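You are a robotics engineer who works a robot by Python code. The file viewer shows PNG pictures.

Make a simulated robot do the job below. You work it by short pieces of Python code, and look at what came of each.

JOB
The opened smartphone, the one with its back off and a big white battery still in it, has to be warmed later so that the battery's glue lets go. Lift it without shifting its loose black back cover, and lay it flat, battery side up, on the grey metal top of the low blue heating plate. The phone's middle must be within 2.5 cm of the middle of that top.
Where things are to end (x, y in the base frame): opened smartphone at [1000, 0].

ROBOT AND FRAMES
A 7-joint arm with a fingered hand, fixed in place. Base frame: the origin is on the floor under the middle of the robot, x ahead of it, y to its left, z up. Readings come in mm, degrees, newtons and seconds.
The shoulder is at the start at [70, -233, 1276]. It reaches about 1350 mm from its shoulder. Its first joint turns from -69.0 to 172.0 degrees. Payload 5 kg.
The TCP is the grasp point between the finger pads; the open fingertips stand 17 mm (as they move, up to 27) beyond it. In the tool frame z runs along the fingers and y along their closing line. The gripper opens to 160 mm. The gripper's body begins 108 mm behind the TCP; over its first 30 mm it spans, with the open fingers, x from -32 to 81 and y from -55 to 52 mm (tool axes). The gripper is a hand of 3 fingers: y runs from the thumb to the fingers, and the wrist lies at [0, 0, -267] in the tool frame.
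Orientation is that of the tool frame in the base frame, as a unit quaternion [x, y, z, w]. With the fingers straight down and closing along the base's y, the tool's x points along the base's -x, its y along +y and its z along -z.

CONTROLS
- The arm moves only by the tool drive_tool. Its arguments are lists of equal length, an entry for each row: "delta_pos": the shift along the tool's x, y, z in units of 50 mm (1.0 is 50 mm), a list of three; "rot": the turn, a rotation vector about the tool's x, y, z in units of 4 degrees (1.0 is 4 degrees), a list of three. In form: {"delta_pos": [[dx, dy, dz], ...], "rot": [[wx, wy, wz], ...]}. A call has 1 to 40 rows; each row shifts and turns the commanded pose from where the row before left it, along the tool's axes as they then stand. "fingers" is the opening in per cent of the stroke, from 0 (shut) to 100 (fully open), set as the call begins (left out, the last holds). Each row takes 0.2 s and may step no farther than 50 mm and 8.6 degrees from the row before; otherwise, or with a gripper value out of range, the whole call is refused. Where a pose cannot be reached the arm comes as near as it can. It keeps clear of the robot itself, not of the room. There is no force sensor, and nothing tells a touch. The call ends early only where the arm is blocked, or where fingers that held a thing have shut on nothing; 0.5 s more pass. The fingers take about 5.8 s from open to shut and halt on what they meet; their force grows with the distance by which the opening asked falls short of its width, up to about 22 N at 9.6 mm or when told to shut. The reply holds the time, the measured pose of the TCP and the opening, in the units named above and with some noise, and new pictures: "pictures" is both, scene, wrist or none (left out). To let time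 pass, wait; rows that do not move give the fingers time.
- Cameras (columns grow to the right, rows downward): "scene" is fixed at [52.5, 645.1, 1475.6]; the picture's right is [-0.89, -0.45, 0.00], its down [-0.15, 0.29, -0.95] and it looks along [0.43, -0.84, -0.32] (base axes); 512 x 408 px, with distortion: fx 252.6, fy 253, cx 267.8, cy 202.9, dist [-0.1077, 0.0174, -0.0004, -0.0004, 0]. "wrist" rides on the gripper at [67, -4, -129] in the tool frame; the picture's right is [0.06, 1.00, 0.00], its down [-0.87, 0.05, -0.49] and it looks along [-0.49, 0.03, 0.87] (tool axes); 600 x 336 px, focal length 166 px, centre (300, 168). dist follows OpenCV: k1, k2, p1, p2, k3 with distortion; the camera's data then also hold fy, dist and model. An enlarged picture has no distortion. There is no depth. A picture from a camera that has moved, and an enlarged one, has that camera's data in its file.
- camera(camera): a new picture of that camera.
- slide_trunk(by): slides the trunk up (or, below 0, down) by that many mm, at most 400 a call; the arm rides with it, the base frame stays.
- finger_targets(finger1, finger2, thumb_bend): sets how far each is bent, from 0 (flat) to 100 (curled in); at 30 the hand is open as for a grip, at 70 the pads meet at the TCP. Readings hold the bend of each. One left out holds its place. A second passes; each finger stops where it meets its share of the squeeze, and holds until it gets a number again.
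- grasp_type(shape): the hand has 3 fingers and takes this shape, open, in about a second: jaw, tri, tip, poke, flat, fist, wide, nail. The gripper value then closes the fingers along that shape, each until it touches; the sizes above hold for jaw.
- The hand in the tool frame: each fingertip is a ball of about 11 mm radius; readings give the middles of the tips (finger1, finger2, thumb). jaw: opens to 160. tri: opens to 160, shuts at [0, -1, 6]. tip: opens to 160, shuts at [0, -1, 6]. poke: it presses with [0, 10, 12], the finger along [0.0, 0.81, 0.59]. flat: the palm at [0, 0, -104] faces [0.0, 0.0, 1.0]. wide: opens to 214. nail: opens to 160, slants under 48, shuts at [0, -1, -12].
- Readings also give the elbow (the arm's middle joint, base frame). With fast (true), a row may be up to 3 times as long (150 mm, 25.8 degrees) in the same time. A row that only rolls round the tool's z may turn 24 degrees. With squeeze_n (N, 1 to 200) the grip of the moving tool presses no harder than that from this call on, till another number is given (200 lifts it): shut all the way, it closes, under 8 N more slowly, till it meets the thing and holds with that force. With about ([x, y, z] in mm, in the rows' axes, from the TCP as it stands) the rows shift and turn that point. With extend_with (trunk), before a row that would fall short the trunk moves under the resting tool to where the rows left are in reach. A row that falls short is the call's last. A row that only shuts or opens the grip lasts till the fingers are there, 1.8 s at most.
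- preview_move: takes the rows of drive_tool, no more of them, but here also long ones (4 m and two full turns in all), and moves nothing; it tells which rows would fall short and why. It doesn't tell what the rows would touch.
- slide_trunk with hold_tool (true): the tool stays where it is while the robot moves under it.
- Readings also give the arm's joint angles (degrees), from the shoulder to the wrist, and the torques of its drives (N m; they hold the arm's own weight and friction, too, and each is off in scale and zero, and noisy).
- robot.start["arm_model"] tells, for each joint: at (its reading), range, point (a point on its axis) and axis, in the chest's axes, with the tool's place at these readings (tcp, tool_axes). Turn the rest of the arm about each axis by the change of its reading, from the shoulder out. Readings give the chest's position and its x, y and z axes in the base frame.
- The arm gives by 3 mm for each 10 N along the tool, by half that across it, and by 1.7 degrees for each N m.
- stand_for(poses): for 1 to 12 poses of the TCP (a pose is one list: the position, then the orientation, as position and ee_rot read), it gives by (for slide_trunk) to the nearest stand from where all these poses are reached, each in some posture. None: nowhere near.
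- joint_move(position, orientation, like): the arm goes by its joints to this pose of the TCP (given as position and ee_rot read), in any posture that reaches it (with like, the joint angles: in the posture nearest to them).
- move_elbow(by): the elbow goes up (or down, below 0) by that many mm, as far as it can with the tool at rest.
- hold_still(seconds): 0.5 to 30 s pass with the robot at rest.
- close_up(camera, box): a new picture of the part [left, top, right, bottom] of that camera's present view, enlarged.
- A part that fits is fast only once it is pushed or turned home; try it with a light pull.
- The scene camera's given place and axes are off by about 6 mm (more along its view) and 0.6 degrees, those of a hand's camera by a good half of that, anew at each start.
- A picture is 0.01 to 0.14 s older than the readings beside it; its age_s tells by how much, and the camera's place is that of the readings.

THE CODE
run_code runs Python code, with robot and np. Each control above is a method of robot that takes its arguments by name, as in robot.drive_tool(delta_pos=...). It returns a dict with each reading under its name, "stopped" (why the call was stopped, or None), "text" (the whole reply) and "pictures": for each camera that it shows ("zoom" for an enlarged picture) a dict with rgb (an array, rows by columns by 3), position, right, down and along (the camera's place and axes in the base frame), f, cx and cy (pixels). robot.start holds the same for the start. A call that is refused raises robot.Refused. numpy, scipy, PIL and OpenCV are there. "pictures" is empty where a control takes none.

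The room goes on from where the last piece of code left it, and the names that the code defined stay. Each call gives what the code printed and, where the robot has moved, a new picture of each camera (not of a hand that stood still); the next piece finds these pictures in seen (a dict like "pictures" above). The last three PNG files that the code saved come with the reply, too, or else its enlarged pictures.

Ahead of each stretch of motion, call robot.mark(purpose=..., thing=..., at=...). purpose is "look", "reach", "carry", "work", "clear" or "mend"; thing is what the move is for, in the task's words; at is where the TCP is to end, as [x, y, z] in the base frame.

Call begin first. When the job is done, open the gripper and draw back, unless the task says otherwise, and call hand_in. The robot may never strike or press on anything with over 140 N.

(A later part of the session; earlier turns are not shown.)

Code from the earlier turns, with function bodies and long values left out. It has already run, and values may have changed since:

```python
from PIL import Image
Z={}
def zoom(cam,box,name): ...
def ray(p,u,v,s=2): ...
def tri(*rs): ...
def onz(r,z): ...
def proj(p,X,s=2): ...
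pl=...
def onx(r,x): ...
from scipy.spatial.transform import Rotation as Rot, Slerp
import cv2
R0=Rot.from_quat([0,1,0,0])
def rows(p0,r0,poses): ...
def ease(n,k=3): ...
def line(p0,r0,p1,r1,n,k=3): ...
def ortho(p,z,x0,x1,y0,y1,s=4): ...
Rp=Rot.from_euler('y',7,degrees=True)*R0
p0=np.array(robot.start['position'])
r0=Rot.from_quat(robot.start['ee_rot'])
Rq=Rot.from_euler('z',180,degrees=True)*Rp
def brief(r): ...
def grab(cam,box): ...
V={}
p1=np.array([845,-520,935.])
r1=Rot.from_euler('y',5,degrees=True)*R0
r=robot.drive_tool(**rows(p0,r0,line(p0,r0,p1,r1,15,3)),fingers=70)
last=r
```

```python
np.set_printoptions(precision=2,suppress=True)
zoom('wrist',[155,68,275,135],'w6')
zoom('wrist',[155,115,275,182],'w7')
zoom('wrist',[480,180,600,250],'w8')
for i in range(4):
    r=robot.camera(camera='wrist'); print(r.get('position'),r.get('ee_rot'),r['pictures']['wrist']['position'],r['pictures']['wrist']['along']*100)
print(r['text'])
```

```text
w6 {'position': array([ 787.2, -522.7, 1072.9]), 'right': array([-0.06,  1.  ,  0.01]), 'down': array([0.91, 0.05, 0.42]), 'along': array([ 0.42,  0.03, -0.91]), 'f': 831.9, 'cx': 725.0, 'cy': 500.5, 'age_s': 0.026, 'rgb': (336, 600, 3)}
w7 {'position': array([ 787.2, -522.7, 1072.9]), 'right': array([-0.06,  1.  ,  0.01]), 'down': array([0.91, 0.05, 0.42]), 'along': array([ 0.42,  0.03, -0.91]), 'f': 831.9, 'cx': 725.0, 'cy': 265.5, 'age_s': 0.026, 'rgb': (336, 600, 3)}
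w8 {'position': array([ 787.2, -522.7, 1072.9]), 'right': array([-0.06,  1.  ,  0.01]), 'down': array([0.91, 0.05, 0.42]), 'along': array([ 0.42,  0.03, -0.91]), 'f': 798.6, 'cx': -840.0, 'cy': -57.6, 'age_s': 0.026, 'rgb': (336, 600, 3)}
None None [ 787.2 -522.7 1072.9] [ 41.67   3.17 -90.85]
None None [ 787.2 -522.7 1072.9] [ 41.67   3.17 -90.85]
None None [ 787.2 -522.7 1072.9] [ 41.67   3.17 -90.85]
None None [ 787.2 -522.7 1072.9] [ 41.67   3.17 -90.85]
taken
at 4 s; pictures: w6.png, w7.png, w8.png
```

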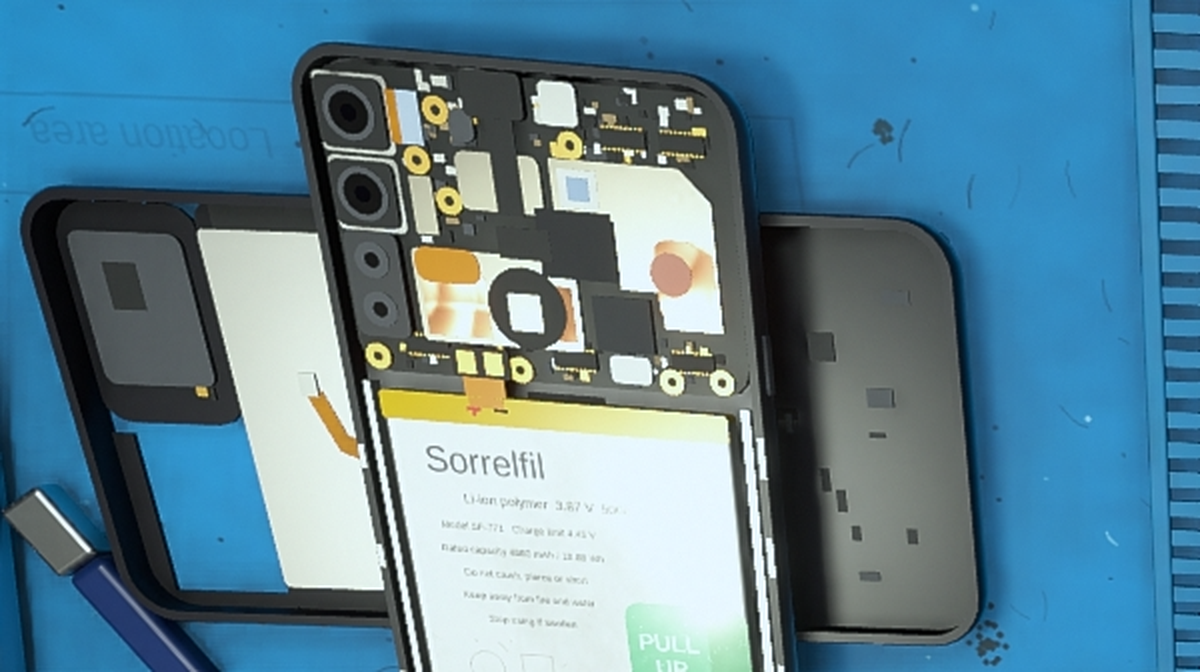

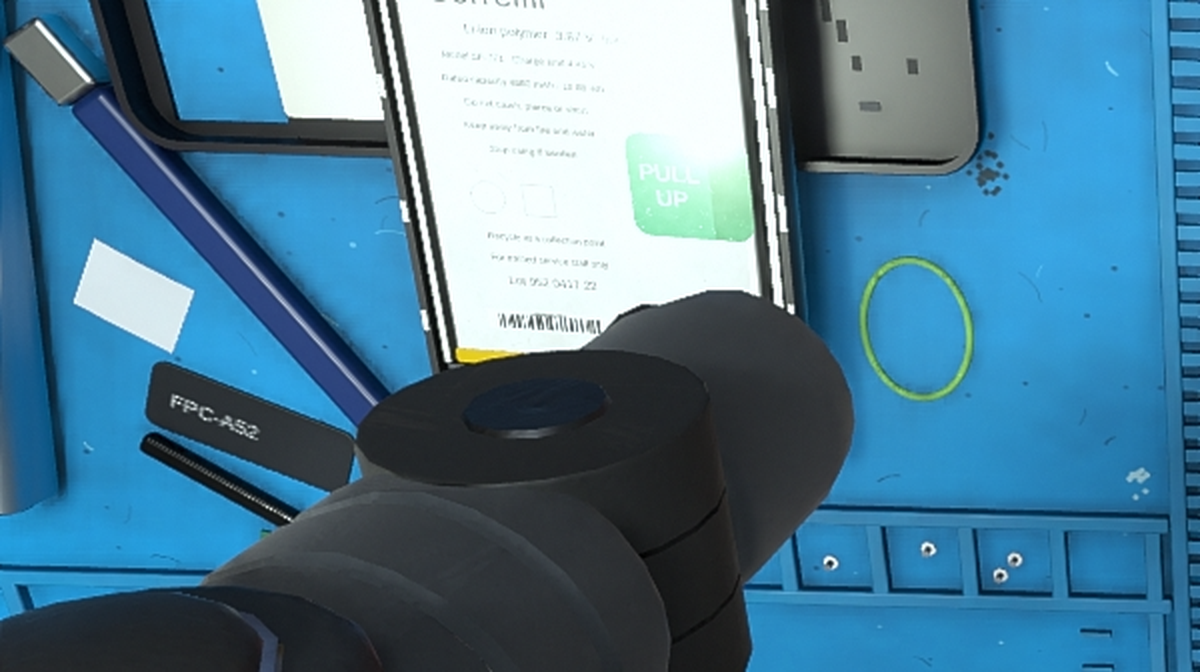

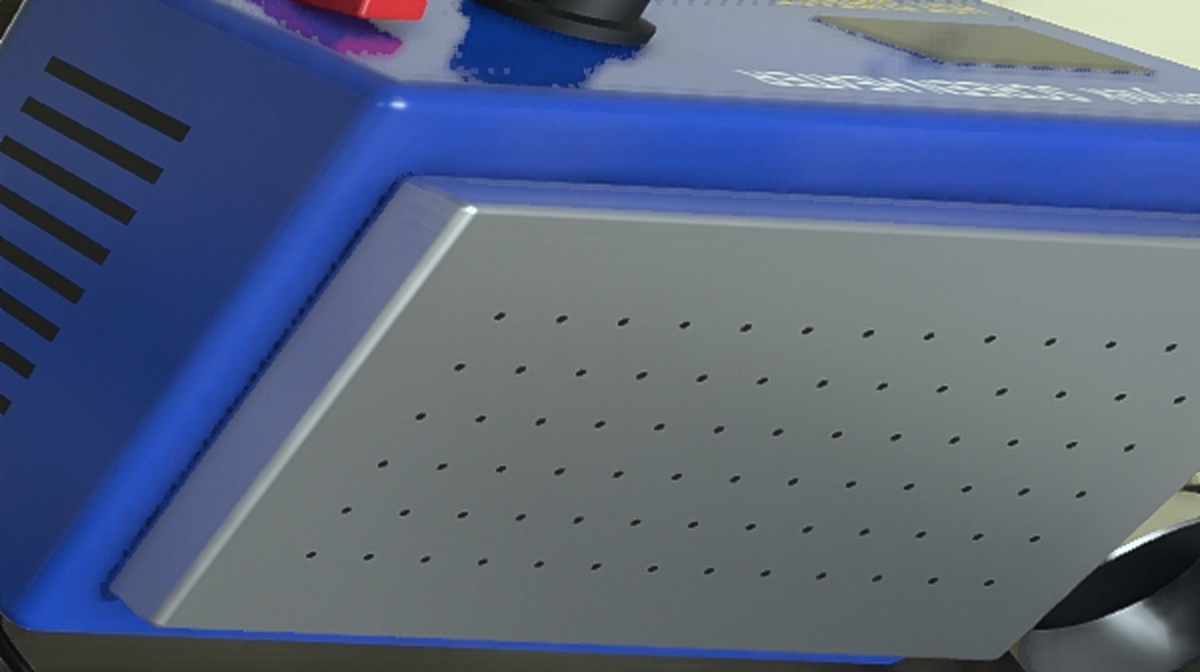

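```python
from scipy.optimize import least_squares
STOP={'w1':0,'w2':0,'w3':0,'w4':1,'w5':1,'w6':1,'w7':1,'w8':1}
OBS={}
def add(name,**kw):
    OBS.setdefault(name,{}).update(kw)
add('h1',s2=(357,433),w2=(838,384))
add('h2',s2=(745,201),w2=(307,361),w8=(499.5,316))
add('h3',s2=(620,159),w2=(321,518),w8=(311,554.5))
add('h4',s2=(226,380),w2=(820,538),w8=(989,582.5))
add('h5',w2=(794,383),w8=(1171,348))
add('pcb',s2=(272,779),w2=(996,174))
add('pink',s1=(558,459),w1=(296,223),w3=(423,239),w6=(671,274))
add('white',s1=(525,435),w1=(302,274),w3=(431,309),w6=(630,370))
add('cam1',s1=(708,402),w3=(97,125),w6=(347,111))
add('cam2',s1=(671,394),w3=(140,183),w6=(362,193))
add('g1',w3=(225,297),w6=(378,356)); add('g2',w3=(513,317),w6=(722,383)); add('g3',w3=(472,317),w6=(672,382)); add('g4',w3=(289,148),w6=(569,145)); add('g5',w3=(166,121),w6=(435,110)); add('g6',w3=(345,308),w6=(521,370))
add('batC',s1=(345,317),w1=(341,515),w3=(487,653),w7=(457,361))
add('m_ring',s1=(208,475),w1=(638,489),w7=(917,328))
add('m_spot',s1=(575,568),w1=(417,142),w3=(596,119),w6=(883,130))
add('m_spot2',s1=(274,524),w1=(634,404),w3=(906,495),w6=(989,643))
add('m_label',s1=(479,276),w1=(175,472),w3=(250,590),w7=(134,295))
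add('m_wspot',s1=(28,519),w1=(820,570),w7=(1138,477))
add('redmat',s1=(526,724),w1=(636,54),w4=(698,18))
GROUPS={'plate':['h1','h2','h3','h4','h5'],'mat':['m_spot','m_spot2','m_wspot'],'gold':['g1','g2','g3','g4','g5','g6']}
EXTRA=[]
def corr(p,v,n=None,fs=0):
    M=np.stack([p['right'],p['down'],p['along']],1); U,_,Vt=np.linalg.svd(M); M=U@Vt
    pos=np.array(p['position'],float)+M@v[:3]; M2=M@Rot.from_rotvec(np.radians(v[3:6])).as_matrix()
    if n is not None:
        pos=pos+n[:3]; M2=Rot.from_rotvec(np.radians(n[3:])).as_matrix()@M2
    q=dict(p); q.update(position=pos,right=M2[:,0],down=M2[:,1],along=M2[:,2],f=p['f']*(1+fs)); return q
def BA(verbose=True,sp=0.7,sr=0.12):
    global C,PT,SOL
    names=[k for k in OBS if len(OBS[k])>1]; ns=max(STOP.values())+1
    X0=np.concatenate([tri(*[ray(Z[c],*uv) for c,uv in OBS[k].items()])[0] for k in names])
    nb=14+6*ns
    def cams(x,keys):
        return {c:(corr(Z[c],x[6:12],None,x[13]) if c[0]=='s' else corr(Z[c],x[:6],x[14+6*STOP[c]:20+6*STOP[c]],x[12])) for c in keys}
    used=[c for c in Z if c[0]=='s' or c in STOP]
    def res(x):
        Cc=cams(x,used); P=dict(zip(names,x[nb:].reshape(-1,3)))
        R=[x[:3]/2.5,x[3:6]/0.3,x[6:9]/np.array([5,5,10]),x[9:12]/0.5,x[12:14]/0.003]
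        for i in range(ns): R+=[x[14+6*i:17+6*i]/sp,x[17+6*i:20+6*i]/sr]
        for k in names:
            for c,uv in OBS[k].items(): R.append((proj(Cc[c],P[k])-np.array(uv)-0.5)/(2.5 if c[0]=='s' else 1.5))
        for g,l in GROUPS.items():
            z=np.array([P[k][2] for k in l]); R.append((z-z.mean())/0.2)
        for e in EXTRA: R.append(np.atleast_1d(e(Cc,P,x)))
        return np.concatenate(R)
    s=least_squares(res,np.concatenate([np.zeros(nb),X0]),x_scale='jac',loss='soft_l1',f_scale=2)
    x=s.x; SOL=x; C=cams(x,used); PT=dict(zip(names,x[nb:].reshape(-1,3)))
    sd=np.sqrt(np.diag(np.linalg.inv(s.jac.T@s.jac)))
    print('cost',s.cost,'n',len(s.fun)-len(x)); print('hand',x[:6],sd[:6]); print('scene',x[6:12],sd[6:12],'f%',x[12:14]*100); print(x[14:nb].reshape(-1,6))
    if verbose:
        for i,k in enumerate(names): print(k,PT[k],sd[nb+3*i:nb+3*i+3],{c:round(float(np.linalg.norm(proj(C[c],PT[k])-np.array(uv)-0.5)),1) for c,uv in OBS[k].items()})
BA()
```

```text
cost 9.28892767090855 n 77
hand [ 0.07  0.79 -0.28  0.04  0.12  0.12] [2.42 2.41 2.38 0.17 0.11 0.15]
scene [2.38 2.66 0.43 0.54 0.29 0.06] [4.07 3.71 4.45 0.13 0.15 0.18] f% [0.03 0.01]
[[ 0.03 -0.   -0.01  0.03  0.03  0.02]
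 [ 0.02  0.01  0.05 -0.01 -0.03 -0.03]]
h1 [972.25  83.63 823.17] [3.06 2.65 2.72] {'s2': 0.5, 'w2': 0.1}
h2 [972.21 -72.43 823.12] [2.89 2.6  2.7 ] {'s2': 0.3, 'w2': 0.2, 'w8': 0.2}
h3 [1037.22  -72.47  823.16] [2.97 2.65 2.72] {'s2': 0.8, 'w2': 0.3, 'w8': 0.1}
h4 [1037.42   83.7   823.16] [3.14 2.7  2.74] {'s2': 0.2, 'w2': 0.1, 'w8': 0.1}
h5 [972.49  70.67 823.18] [3.04 2.65 2.72] {'w2': 0.3, 'w8': 0.1}
pcb [956.52 140.45 736.84] [3.34 2.69 3.05] {'s2': 0.7, 'w2': 0.3}
pink [ 802.1  -656.96  751.22] [2.86 2.71 2.82] {'s1': 0.7, 'w1': 2.6, 'w3': 0.6, 'w6': 1.0}
white [ 818.74 -666.38  751.36] [2.88 2.73 2.83] {'s1': 1.3, 'w1': 0.6, 'w3': 0.7, 'w6': 0.2}
cam1 [ 780.02 -708.13  751.66] [2.89 2.78 2.88] {'s1': 2.1, 'w3': 0.6, 'w6': 0.7}
cam2 [ 792.53 -708.01  752.07] [2.89 2.79 2.88] {'s1': 0.8, 'w3': 0.2, 'w6': 0.2}
g1 [ 819.08 -711.25  750.99] [2.9  2.78 2.84] {'w3': 1.0, 'w6': 0.6}
g2 [ 819.98 -650.18  751.01] [2.87 2.7  2.83] {'w3': 0.4, 'w6': 0.2}
g3 [ 820.4  -659.21  751.04] [2.87 2.71 2.83] {'w3': 0.1, 'w6': 0.1}
g4 [ 782.87 -671.75  751.05] [2.87 2.72 2.83] {'w3': 0.6, 'w6': 0.4}
g5 [ 778.69 -693.67  751.07] [2.88 2.75 2.84] {'w3': 1.3, 'w6': 1.2}
g6 [ 819.96 -686.11  751.04] [2.89 2.74 2.84] {'w3': 0.2, 'w6': 0.2}
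batC [ 909.   -713.03  752.51] [2.98 2.86 2.93] {'s1': 3.6, 'w1': 0.4, 'w3': 1.6, 'w7': 0.6}
m_ring [ 901.19 -624.42  738.34] [2.94 2.72 2.87] {'s1': 0.1, 'w1': 0.4, 'w7': 0.2}
m_spot [ 776.94 -621.9   737.22] [2.86 2.67 2.79] {'s1': 1.4, 'w1': 0.8, 'w3': 1.0, 'w6': 1.5}
m_spot2 [ 867.74 -607.95  737.19] [2.9  2.68 2.8 ] {'s1': 1.3, 'w1': 1.5, 'w3': 0.6, 'w6': 1.0}
m_label [ 904.04 -785.85  737.29] [3.06 3.07 3.06] {'s1': 0.3, 'w1': 0.5, 'w3': 0.2, 'w7': 0.5}
m_wspot [ 933.02 -579.01  737.19] [2.96 2.69 2.8 ] {'s1': 0.7, 'w1': 0.2, 'w7': 0.3}
redmat [ 745.31 -538.77  735.92] [2.83 2.64 2.75] {'s1': 0.8, 'w1': 0.7, 'w4': 0.6}
at 4 s; pictures: none, as the robot has not moved
```

```python
zoom('scene',[100,175,205,250],'s8')
BA(False)
zt=734.5
print('table back', onz(ray(C['s5'],40,795),zt), onz(ray(C['w2'],180,592),zt), onz(ray(C['w2'],1000,626),zt), onz(ray(C['s5'],570,493),zt))
for xw in (1180,1185,1195):
    a=onx(ray(C['s5'],545,217),xw); b=onx(ray(C['s5'],770,158),xw)
    z=(a[2]+b[2])/2
    print(xw,a,b,onz(ray(C['s5'],0,470),z),onz(ray(C['s5'],550,278),z),onz(ray(C['s4'],665,63),z),onz(ray(C['s4'],0,292),z))
def grid(img,x1,y1,s,step=10):
    img=np.ascontiguousarray(img); H,W=img.shape[:2]
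    for i in range(0,H,int(step*s)):
        cv2.line(img,(0,i),(8,i),(255,0,0),1); cv2.putText(img,str(int(x1-i/s)),(9,i+4),0,0.35,(255,0,0),1)
    for j in range(0,W,int(step*s)):
        cv2.line(img,(j,0),(j,8),(255,0,0),1); cv2.putText(img,str(int(abs(y1-j/s))),(j-10,20),0,0.35,(255,0,0),1)
    return img
def mosaic(keys,z,*a,s=5):
    out=None
    for k in keys:
        o=ortho(C[k],z,*a,s); m=cv2.erode((o.sum(2)>0).astype('u1'),np.ones((5,5)))>0
        if out is None: out=o
        else: out[m]=o[m]
    return grid(out,a[1],a[3],s)
Image.fromarray(mosaic(['w1','w7','w6'],753,750,950,-790,-590)).save('a.png')
Image.fromarray(mosaic(['w1','w7','w6'],741,750,950,-790,-590)).save('b.png')
```

```text
s8 {'position': array([  52.5,  645.1, 1475.6]), 'right': array([-0.89, -0.45,  0.  ]), 'down': array([-0.15,  0.29, -0.95]), 'along': array([ 0.43, -0.84, -0.32]), 'f': 1137.8, 'cx': 796.6, 'cy': 158.7, 'age_s': 0.027, 'rgb': (410, 512, 3)}
cost 9.28892767090855 n 77
hand [ 0.07  0.79 -0.28  0.04  0.12  0.12] [2.42 2.41 2.38 0.17 0.11 0.15]
scene [2.38 2.66 0.43 0.54 0.29 0.06] [4.07 3.71 4.45 0.13 0.15 0.18] f% [0.03 0.01]
[[ 0.03 -0.   -0.01  0.03  0.03  0.02]
 [ 0.02  0.01  0.05 -0.01 -0.03 -0.03]]
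table back [1175.36  550.15  734.5 ] [1182.61 -157.85  734.5 ] [1184.31  173.07  734.5 ] [1184.43   64.5   734.5 ]
1180 [1180.     23.72 1116.78] [1180.   -333.44 1109.49] [ 977.25  521.73 1113.13] [ 984.11  139.29 1113.13] [ 979.69 -345.15 1113.13] [ 979.2    45.32 1113.13]
1185 [1185.     20.97 1115.2 ] [1185.   -337.77 1107.88] [ 981.36  521.19 1111.54] [ 988.25  137.06 1111.54] [ 983.81 -349.53 1111.54] [ 983.31   42.67 1111.54]
1195 [1195.     15.48 1112.05] [1195.   -346.42 1104.66] [ 989.56  520.1  1108.36] [ 996.51  132.59 1108.36] [ 992.03 -358.29 1108.36] [ 991.54   37.37 1108.36]
at 4 s; pictures: s8.png, a.png, b.png
```

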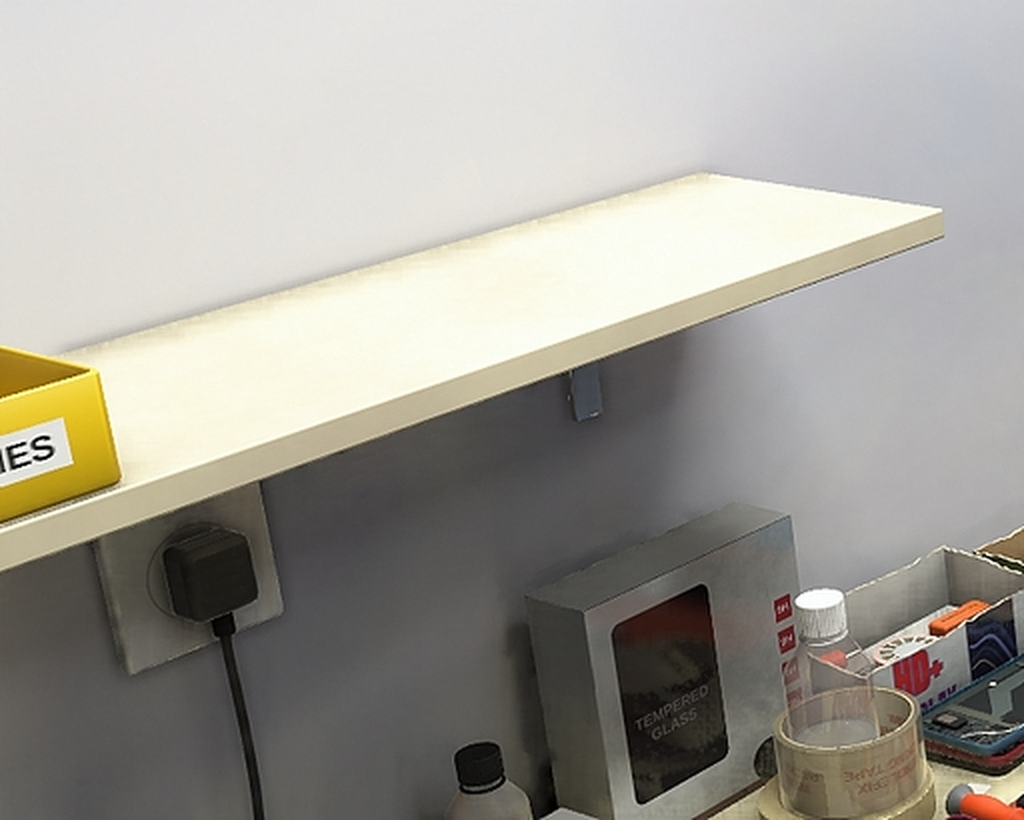

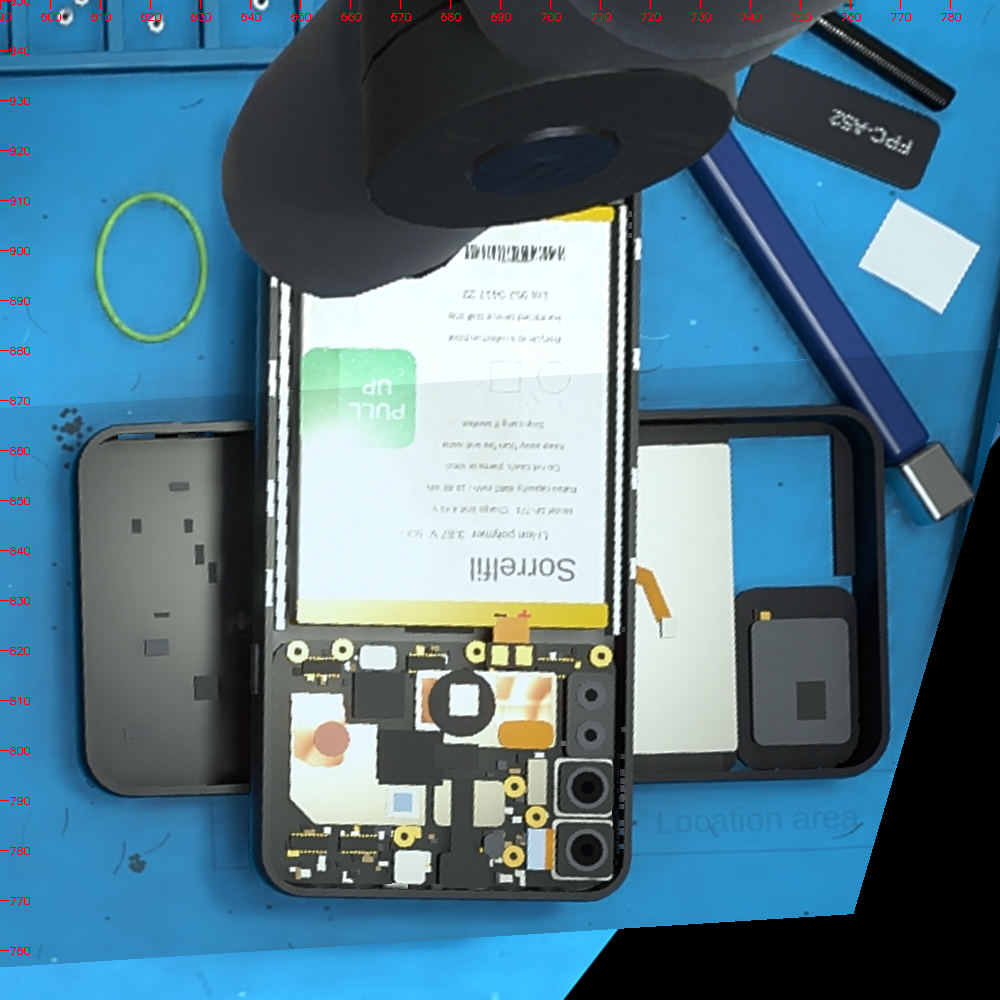

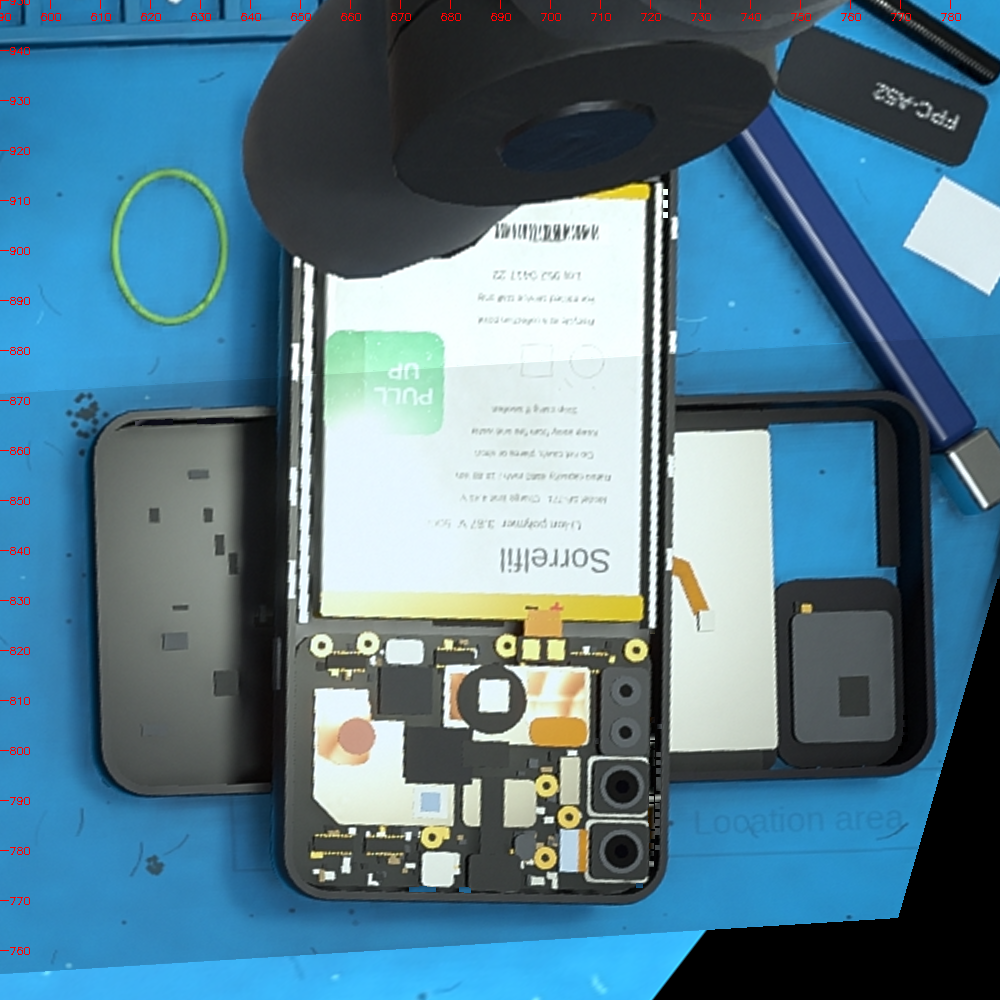

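```python
READ={0:robot.start,1:last}
def tips(r):
    return np.array(r['position'])+Rot.from_quat(r['ee_rot']).apply(np.array(r['fingertips']))
def sil(p,X,rad=11,n=72):
    d=X-p['position']; L=np.linalg.norm(d); d=d/L; a=np.cross(d,p['down']); a/=np.linalg.norm(a); b=np.cross(d,a); al=np.arcsin(rad/L)
    return np.array([proj(p,p['position']+d*np.cos(al)+np.sin(al)*(a*np.cos(t)+b*np.sin(t))) for t in np.linspace(0,2*np.pi,n,endpoint=False)])
def big(p): return np.array(Image.fromarray(p['rgb']).resize((p['rgb'].shape[1]*2,p['rgb'].shape[0]*2),Image.LANCZOS))
def show_tips(p,T,fn):
    im=big(p)
    for X in T:
        for u,v in sil(p,X): cv2.circle(im,(int(u),int(v)),1,(255,255,0),-1)
    Image.fromarray(im).save(fn)
Z['w9']=grab('wrist',[165,135,265,191]); Z['w10']=grab('wrist',[335,133,440,192]); STOP.update(w9=1,w10=1)
Z['s9']=grab('scene',[212,198,252,230])
BA(False)
for k,f in (('w9','a.png'),('w10','b.png'),('s9','c.png')): show_tips(C[k],tips(last),f)
```

```text
cost 9.28892767090855 n 77
hand [ 0.07  0.79 -0.28  0.04  0.12  0.12] [2.42 2.41 2.38 0.17 0.11 0.15]
scene [2.38 2.66 0.43 0.54 0.29 0.06] [4.07 3.71 4.45 0.13 0.15 0.18] f% [0.03 0.01]
[[ 0.03 -0.   -0.01  0.03  0.03  0.02]
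 [ 0.02  0.01  0.05 -0.01 -0.03 -0.03]]
at 4 s; pictures: a.png, b.png, c.png
```

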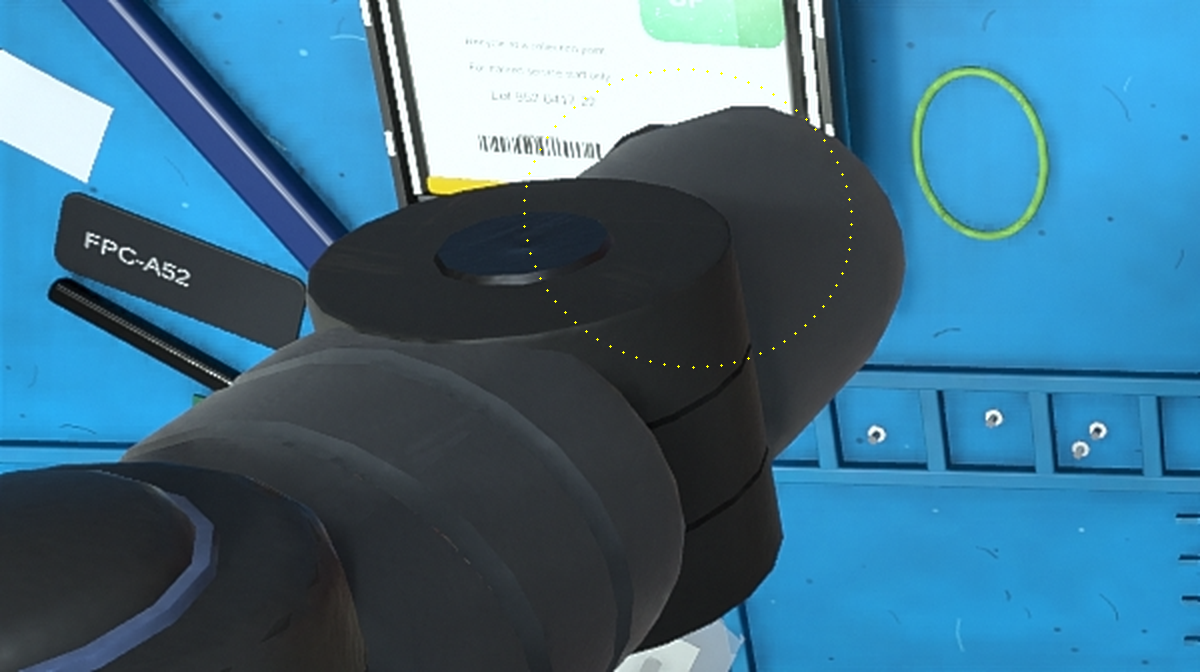

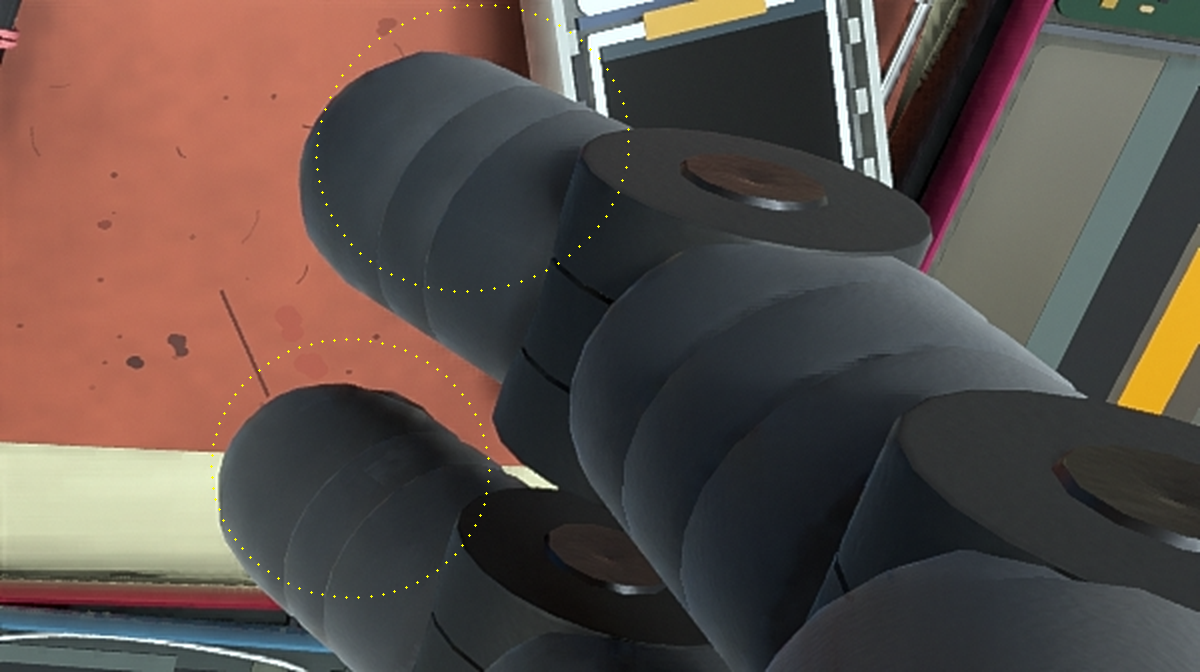

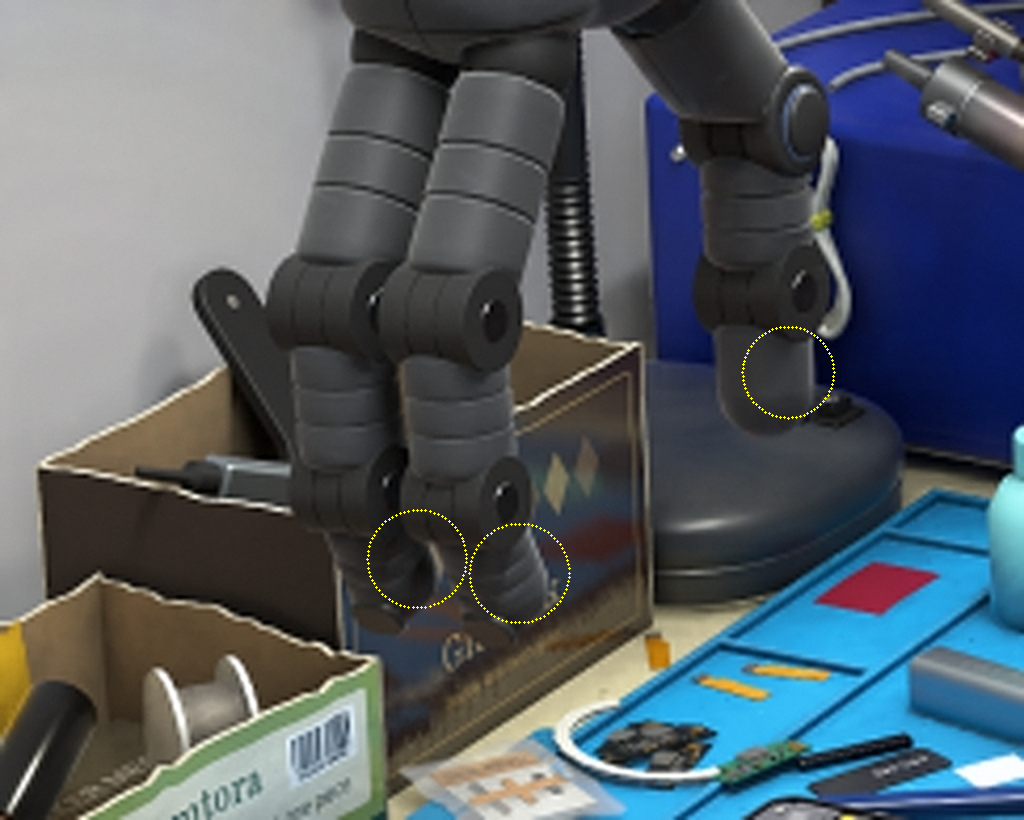

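```python
Z['s10']=V['s0'][0]; Z['w11']=V['w0'][4]; STOP['w11']=0
p=dict(robot.start['pictures']['wrist']); k=4
p['rgb']=np.array(Image.fromarray(p['rgb'][125:209,330:480]).resize((600,336),Image.LANCZOS)); p['f']*=k; p['cx']=(p['cx']-330)*k; p['cy']=(p['cy']-125)*k
Z['w12']=p; STOP['w12']=0
BA(False)
def gam(p,g=0.6):
    q=dict(p); q['rgb']=(255*(p['rgb']/255.)**g).astype('u1'); return q
for k,f in (('w11','a.png'),('w12','b.png'),('s10','c.png')): show_tips(gam(C[k]),tips(robot.start),f)
for i,k in ((0,'w1'),(1,'w4')):
    R=Rot.from_quat(READ[i]['ee_rot']).inv()
    print(R.apply(Z[k]['position']-np.array(READ[i]['position'])),R.apply(Z[k]['along'])*100,R.apply(Z[k]['right'])*100)
```

```text
cost 9.28892767090855 n 77
hand [ 0.07  0.79 -0.28  0.04  0.12  0.12] [2.42 2.41 2.38 0.17 0.11 0.15]
scene [2.38 2.66 0.43 0.54 0.29 0.06] [4.07 3.71 4.45 0.13 0.15 0.18] f% [0.03 0.01]
[[ 0.03 -0.   -0.01  0.03  0.03  0.02]
 [ 0.02  0.01  0.05 -0.01 -0.03 -0.03]]
[  66.56   -4.9  -130.77] [-49.11   3.07  87.05] [ 6.14 99.81 -0.06]
[  66.43   -3.86 -129.89] [-49.14   3.08  87.04] [ 6.52 99.79  0.14]
at 4 s; pictures: a.png, b.png, c.png
```

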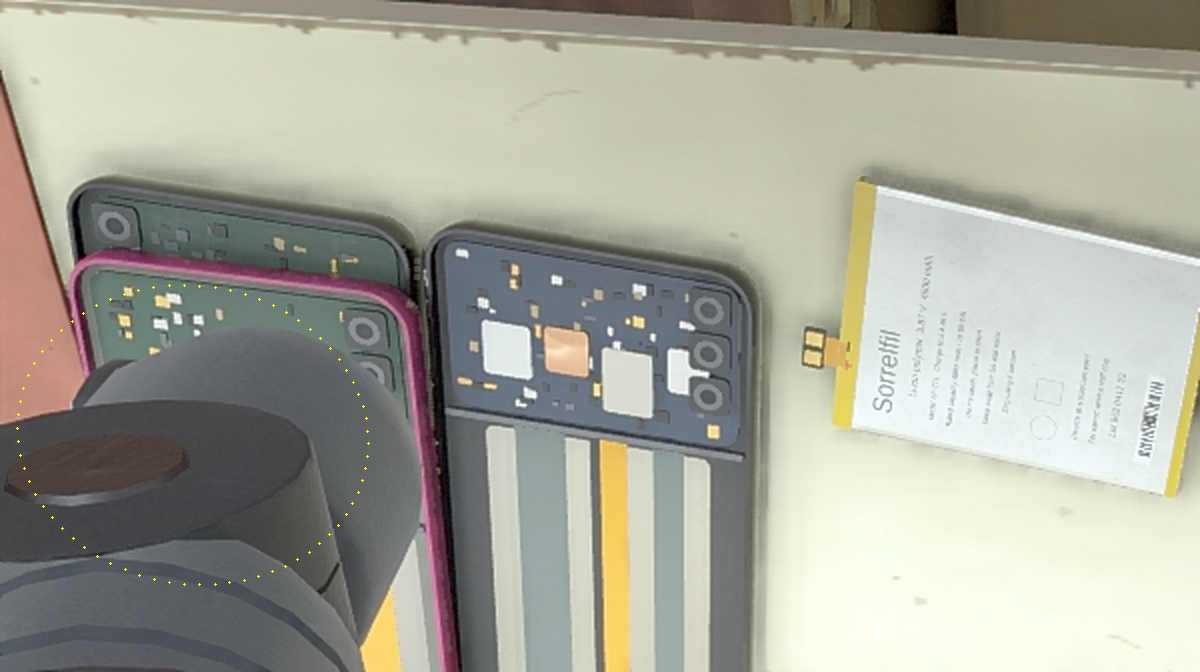

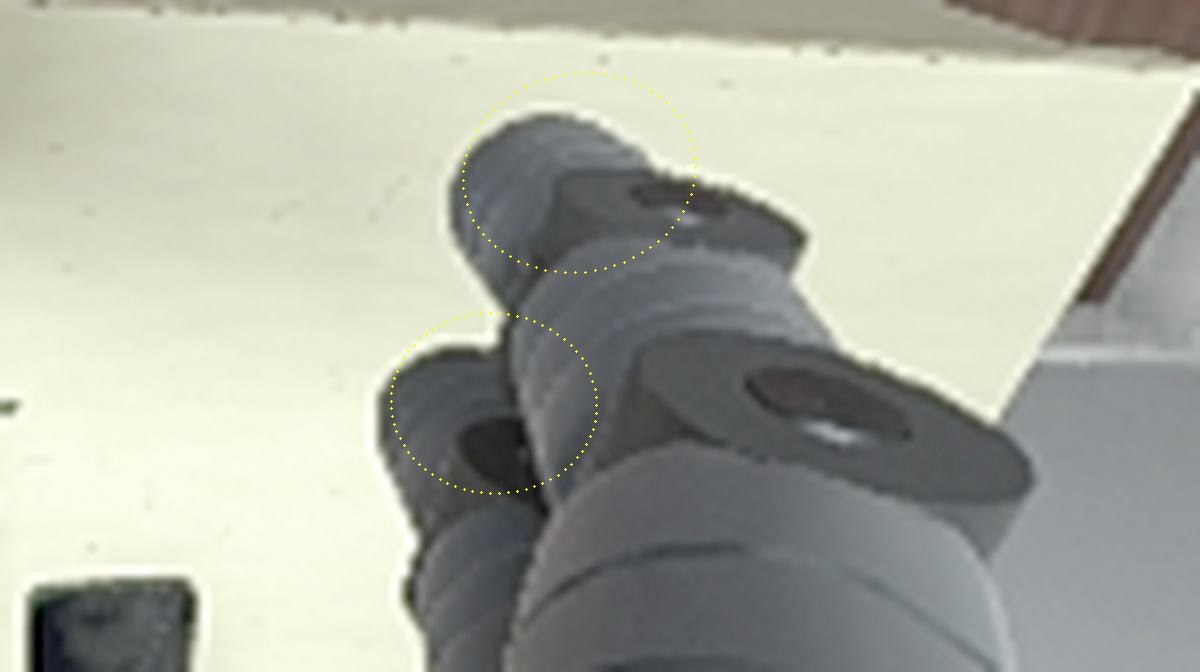

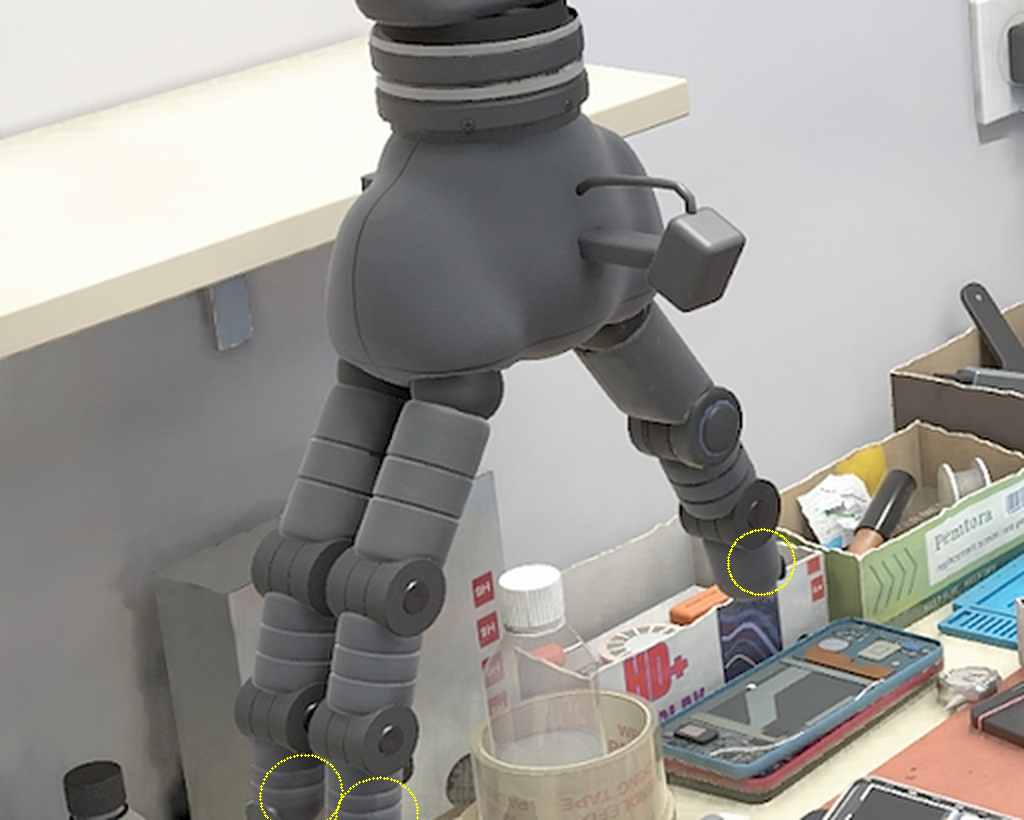

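```python
SIL=[('w9',1,2,[(750,106),(790,114),(840,143),(880,187),(904,255),(893,315)]),
('w10',1,0,[(440,52),(390,62),(340,95),(310,137),(300,185),(308,230)]),
('w10',1,1,[(335,384),(290,390),(250,415),(225,455),(219,495),(226,540)]),
('w11',0,2,[(270,327),(330,343),(380,387),(408,430),(420,480),(412,530)]),
('w12',0,0,[(550,114),(500,127),(465,160),(450,205)]),('w12',0,1,[(460,347),(415,358),(385,388),(378,425)]),
('s9',1,2,[(718,385),(730,420),(765,436),(798,425),(812,390)]),
('s9',1,0,[(548,592),(540,612)]),
('s10',0,2,[(714,575),(728,595),(750,602),(772,593)]),
('s4',0,0,[(418,695),(408,720),(385,729)])]
TIPS={0:np.array([[15,91,6],[-15,91,6],[0,-92,5.]]),1:np.array([[15,66.6,6.6],[-15,66.6,6.6],[0,-68,5.3]])}
def tipres(Cc,P,x):
    out=[]
    for c,st,i,pts in SIL:
        X=np.array(READ[st]['position'])+Rot.from_quat(READ[st]['ee_rot']).apply(TIPS[st][i])+x[14+6*st:17+6*st]
        for uv in pts:
            o,d=ray(Cc[c],*uv); out.append((np.linalg.norm(np.cross(X-o,d))-(11.6 if i==2 else 10.5))/(1.2 if c[0]=='s' else 0.9))
    return np.array(out)
EXTRA[:]=[tipres]
BA(); print(tipres(C,PT,SOL))
for k,f in (('w9','a.png'),('w10','b.png'),('s9','c.png')): show_tips(gam(C[k]),tips(last),f)
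```

```text
cost 15.956696145637785 n 123
hand [-0.08 -1.09 -6.04  0.14  0.1   0.12] [0.34 0.5  0.76 0.16 0.11 0.12]
scene [ 6.43  3.12 -3.72  0.68  0.33  0.15] [2.76 2.58 3.72 0.1  0.11 0.14] f% [-0.15  0.  ]
[[ 0.07 -0.05  0.11  0.05  0.01  0.04]
 [ 0.05  0.06 -0.06 -0.04  0.01 -0.04]]
h1 [967.64  83.3  827.01] [1.4  0.96 1.16] {'s2': 0.4, 'w2': 0.1}
h2 [967.6  -72.92 827.02] [1.15 0.8  1.11] {'s2': 0.3, 'w2': 0.2, 'w8': 0.2}
h3 [1032.64  -73.04  827.03] [1.26 0.86 1.15] {'s2': 0.6, 'w2': 0.4, 'w8': 0.2}
h4 [1032.93   83.23  826.96] [1.47 1.02 1.19] {'s2': 0.5, 'w2': 0.5, 'w8': 0.4}
h5 [967.98  70.3  827.02] [1.36 0.96 1.16] {'w2': 0.1, 'w8': 0.0}
pcb [951.7  140.21 740.73] [1.8  1.08 1.76] {'s2': 0.7, 'w2': 0.3}
pink [ 797.05 -657.83  755.56] [1.02 1.07 1.22] {'s1': 1.0, 'w1': 2.6, 'w3': 0.6, 'w6': 1.1}
white [ 813.7  -667.27  755.68] [1.03 1.1  1.24] {'s1': 1.6, 'w1': 0.7, 'w3': 0.7, 'w6': 0.3}
cam1 [ 774.95 -709.16  755.92] [1.05 1.22 1.31] {'s1': 2.0, 'w3': 0.7, 'w6': 0.8}
cam2 [ 787.47 -709.03  756.34] [1.06 1.22 1.31] {'s1': 0.7, 'w3': 0.2, 'w6': 0.3}
g1 [ 814.05 -712.22  755.3 ] [1.08 1.19 1.24] {'w3': 1.0, 'w6': 0.6}
g2 [ 814.95 -651.06  755.34] [1.03 1.04 1.22] {'w3': 0.4, 'w6': 0.3}
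g3 [ 815.37 -660.1   755.36] [1.03 1.06 1.23] {'w3': 0.1, 'w6': 0.1}
g4 [ 777.8  -672.66  755.37] [1.02 1.09 1.23] {'w3': 0.6, 'w6': 0.4}
g5 [ 773.62 -694.62  755.39] [1.04 1.14 1.24] {'w3': 1.1, 'w6': 1.1}
g6 [ 814.93 -687.03  755.36] [1.06 1.13 1.23] {'w3': 0.2, 'w6': 0.2}
batC [ 904.03 -714.    756.78] [1.18 1.3  1.35] {'s1': 3.1, 'w1': 0.3, 'w3': 1.4, 'w7': 0.5}
m_ring [ 896.15 -625.23  742.73] [1.12 1.05 1.29] {'s1': 0.4, 'w1': 0.6, 'w7': 0.3}
m_spot [ 771.83 -622.7   741.61] [1.01 0.99 1.17] {'s1': 0.7, 'w1': 0.8, 'w3': 1.0, 'w6': 1.4}
m_spot2 [ 862.68 -608.74  741.58] [1.06 0.97 1.17] {'s1': 1.2, 'w1': 1.6, 'w3': 0.7, 'w6': 1.2}
m_label [ 899.09 -787.06  741.46] [1.28 1.63 1.51] {'s1': 1.1, 'w1': 0.6, 'w3': 0.1, 'w7': 0.5}
m_wspot [ 927.98 -579.78  741.58] [1.15 0.96 1.18] {'s1': 0.5, 'w1': 0.3, 'w7': 0.2}
redmat [ 740.17 -539.47  740.29] [0.99 0.96 1.2 ] {'s1': 1.0, 'w1': 0.8, 'w4': 0.5}
[-0.07  0.05 -0.02  0.13  0.51  0.54  0.09  0.11 -0.03 -0.08 -0.25 -0.35
 -0.3   0.09  0.18 -0.02 -0.27 -0.15  0.36  0.49 -0.13 -0.27 -0.31 -0.33
 -0.07  0.47  0.49  0.47 -0.88 -0.03  0.44  0.4   0.36  0.3   0.07  0.02
 -0.74 -0.09  0.01 -0.01 -0.08  0.33  0.43 -0.07 -0.41 -0.97]
at 4 s; pictures: a.png, b.png, c.png
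```

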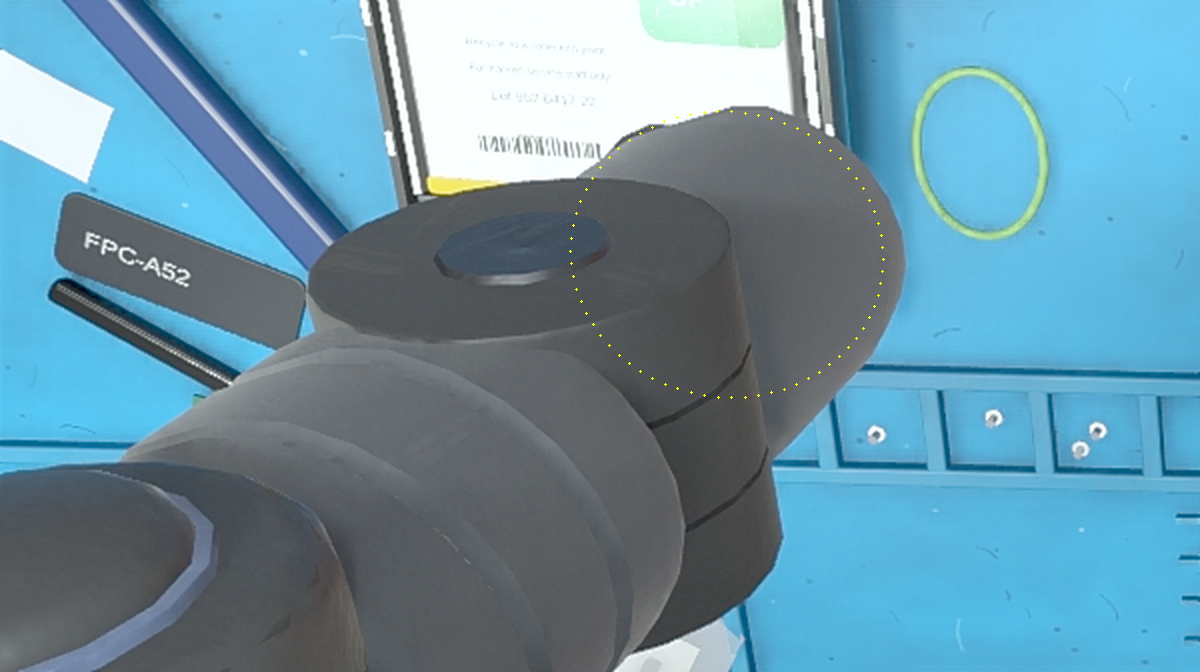

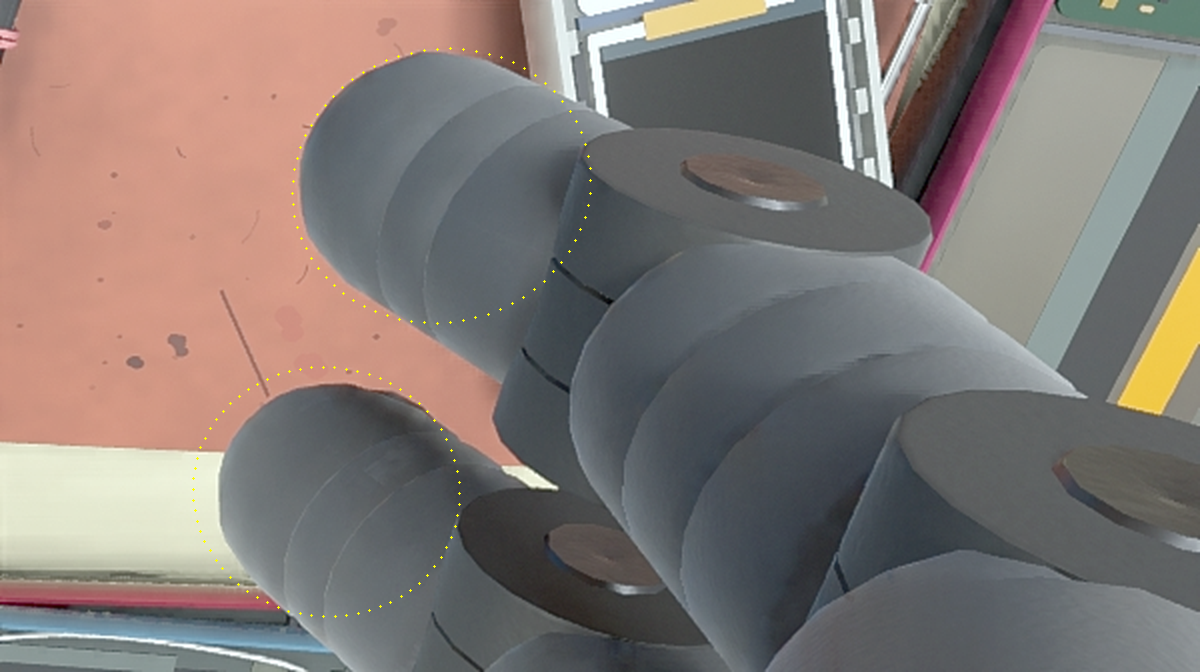

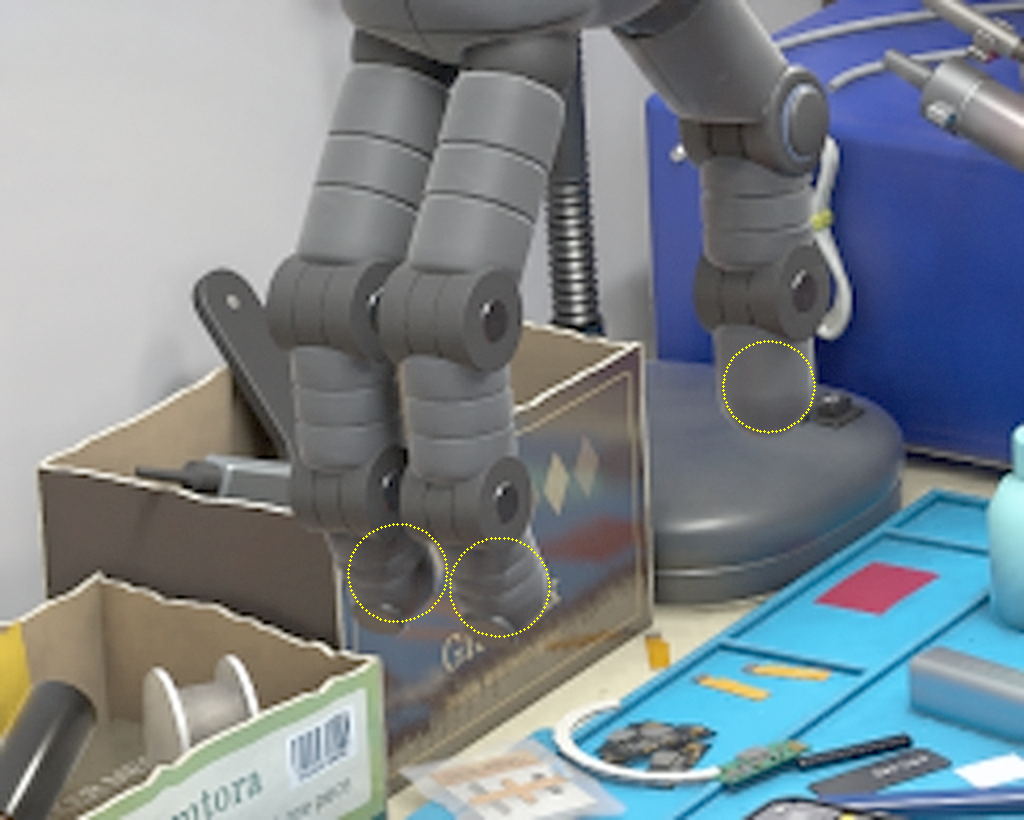

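```python
def bez(pts,r0,r1,n,k=3):
    pts=np.array(pts,float); ts=np.linspace(0,1,400)
    from scipy.special import comb
    m=len(pts)-1; B=sum(comb(m,i)*((1-ts)**(m-i)*ts**i)[:,None]*pts[i] for i in range(m+1))
    s=np.r_[0,np.cumsum(np.linalg.norm(np.diff(B,axis=0),axis=1))]; s/=s[-1]
    sl=Slerp([0,1],Rot.concatenate([r0,r1]))
    return [(np.array([np.interp(t,s,B[:,j]) for j in range(3)]),sl(min(t,1))) for t in ease(n,k)]
def cur(r): return np.array(r['position']),Rot.from_quat(r['ee_rot'])
Rg=Rot.from_euler('z',-0.8,degrees=True)*Rot.from_euler('y',5,degrees=True)*R0
pc,rc=cur(last); p2=np.array([891,-682,797.])
r=robot.drive_tool(**rows(pc,rc,bez([pc,[891,-682,890],p2],rc,Rg,9,3)),fingers=60)
brief(r); last=r; READ[2]=r
zoom('wrist',[190,40,410,230],'w13')
zoom('wrist',[235,50,365,123],'w14')
zoom('scene',[228,212,272,247],'s11')
STOP.update(w13=2,w14=2)
```

```text
stopped None
time 6.5
position [893.3, -682.1, 796.5]
ee_rot [0.004, 0.999, -0.001, -0.044]
gripper_width 95.3
bend [46.0, 46.0, 46.0]
fingertips [[14.8, 57.8, 5.9], [-15.2, 58.6, 6.8], [-0.2, -60.0, 5.7]]
joint angles [95.6, 40.6, -131.2, 45.6, -69.7, 28.9, 7.9]
joint torques [53.61, -1.95, 1.76, -10.37, -0.56, 0.82, 0.6]
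elbow [515.1, -576.3, 1297.5]
trunk travel left (down, up) [-666.0, 274.0]
w13 {'position': array([ 837.8, -684.9,  931.5]), 'right': array([-0.06,  1.  ,  0.  ]), 'down': array([0.91, 0.05, 0.41]), 'along': array([ 0.41,  0.03, -0.91]), 'f': 294.2, 'cx': 300.0, 'cy': 226.4, 'age_s': 0.051, 'rgb': (336, 600, 3)}
w14 {'position': array([ 837.8, -684.9,  931.5]), 'right': array([-0.06,  1.  ,  0.  ]), 'down': array([0.91, 0.05, 0.41]), 'along': array([ 0.41,  0.03, -0.91]), 'f': 765.8, 'cx': 300.0, 'cy': 543.1, 'age_s': 0.051, 'rgb': (336, 600, 3)}
s11 {'position': array([  52.5,  645.1, 1475.6]), 'right': array([-0.89, -0.45,  0.  ]), 'down': array([-0.15,  0.29, -0.95]), 'along': array([ 0.43, -0.84, -0.32]), 'f': 2927.9, 'cx': 463.3, 'cy': -104.5, 'age_s': 0.051, 'rgb': (410, 512, 3)}
at 7 s; pictures: scene, wrist, w13.png, w14.png, s11.png
```

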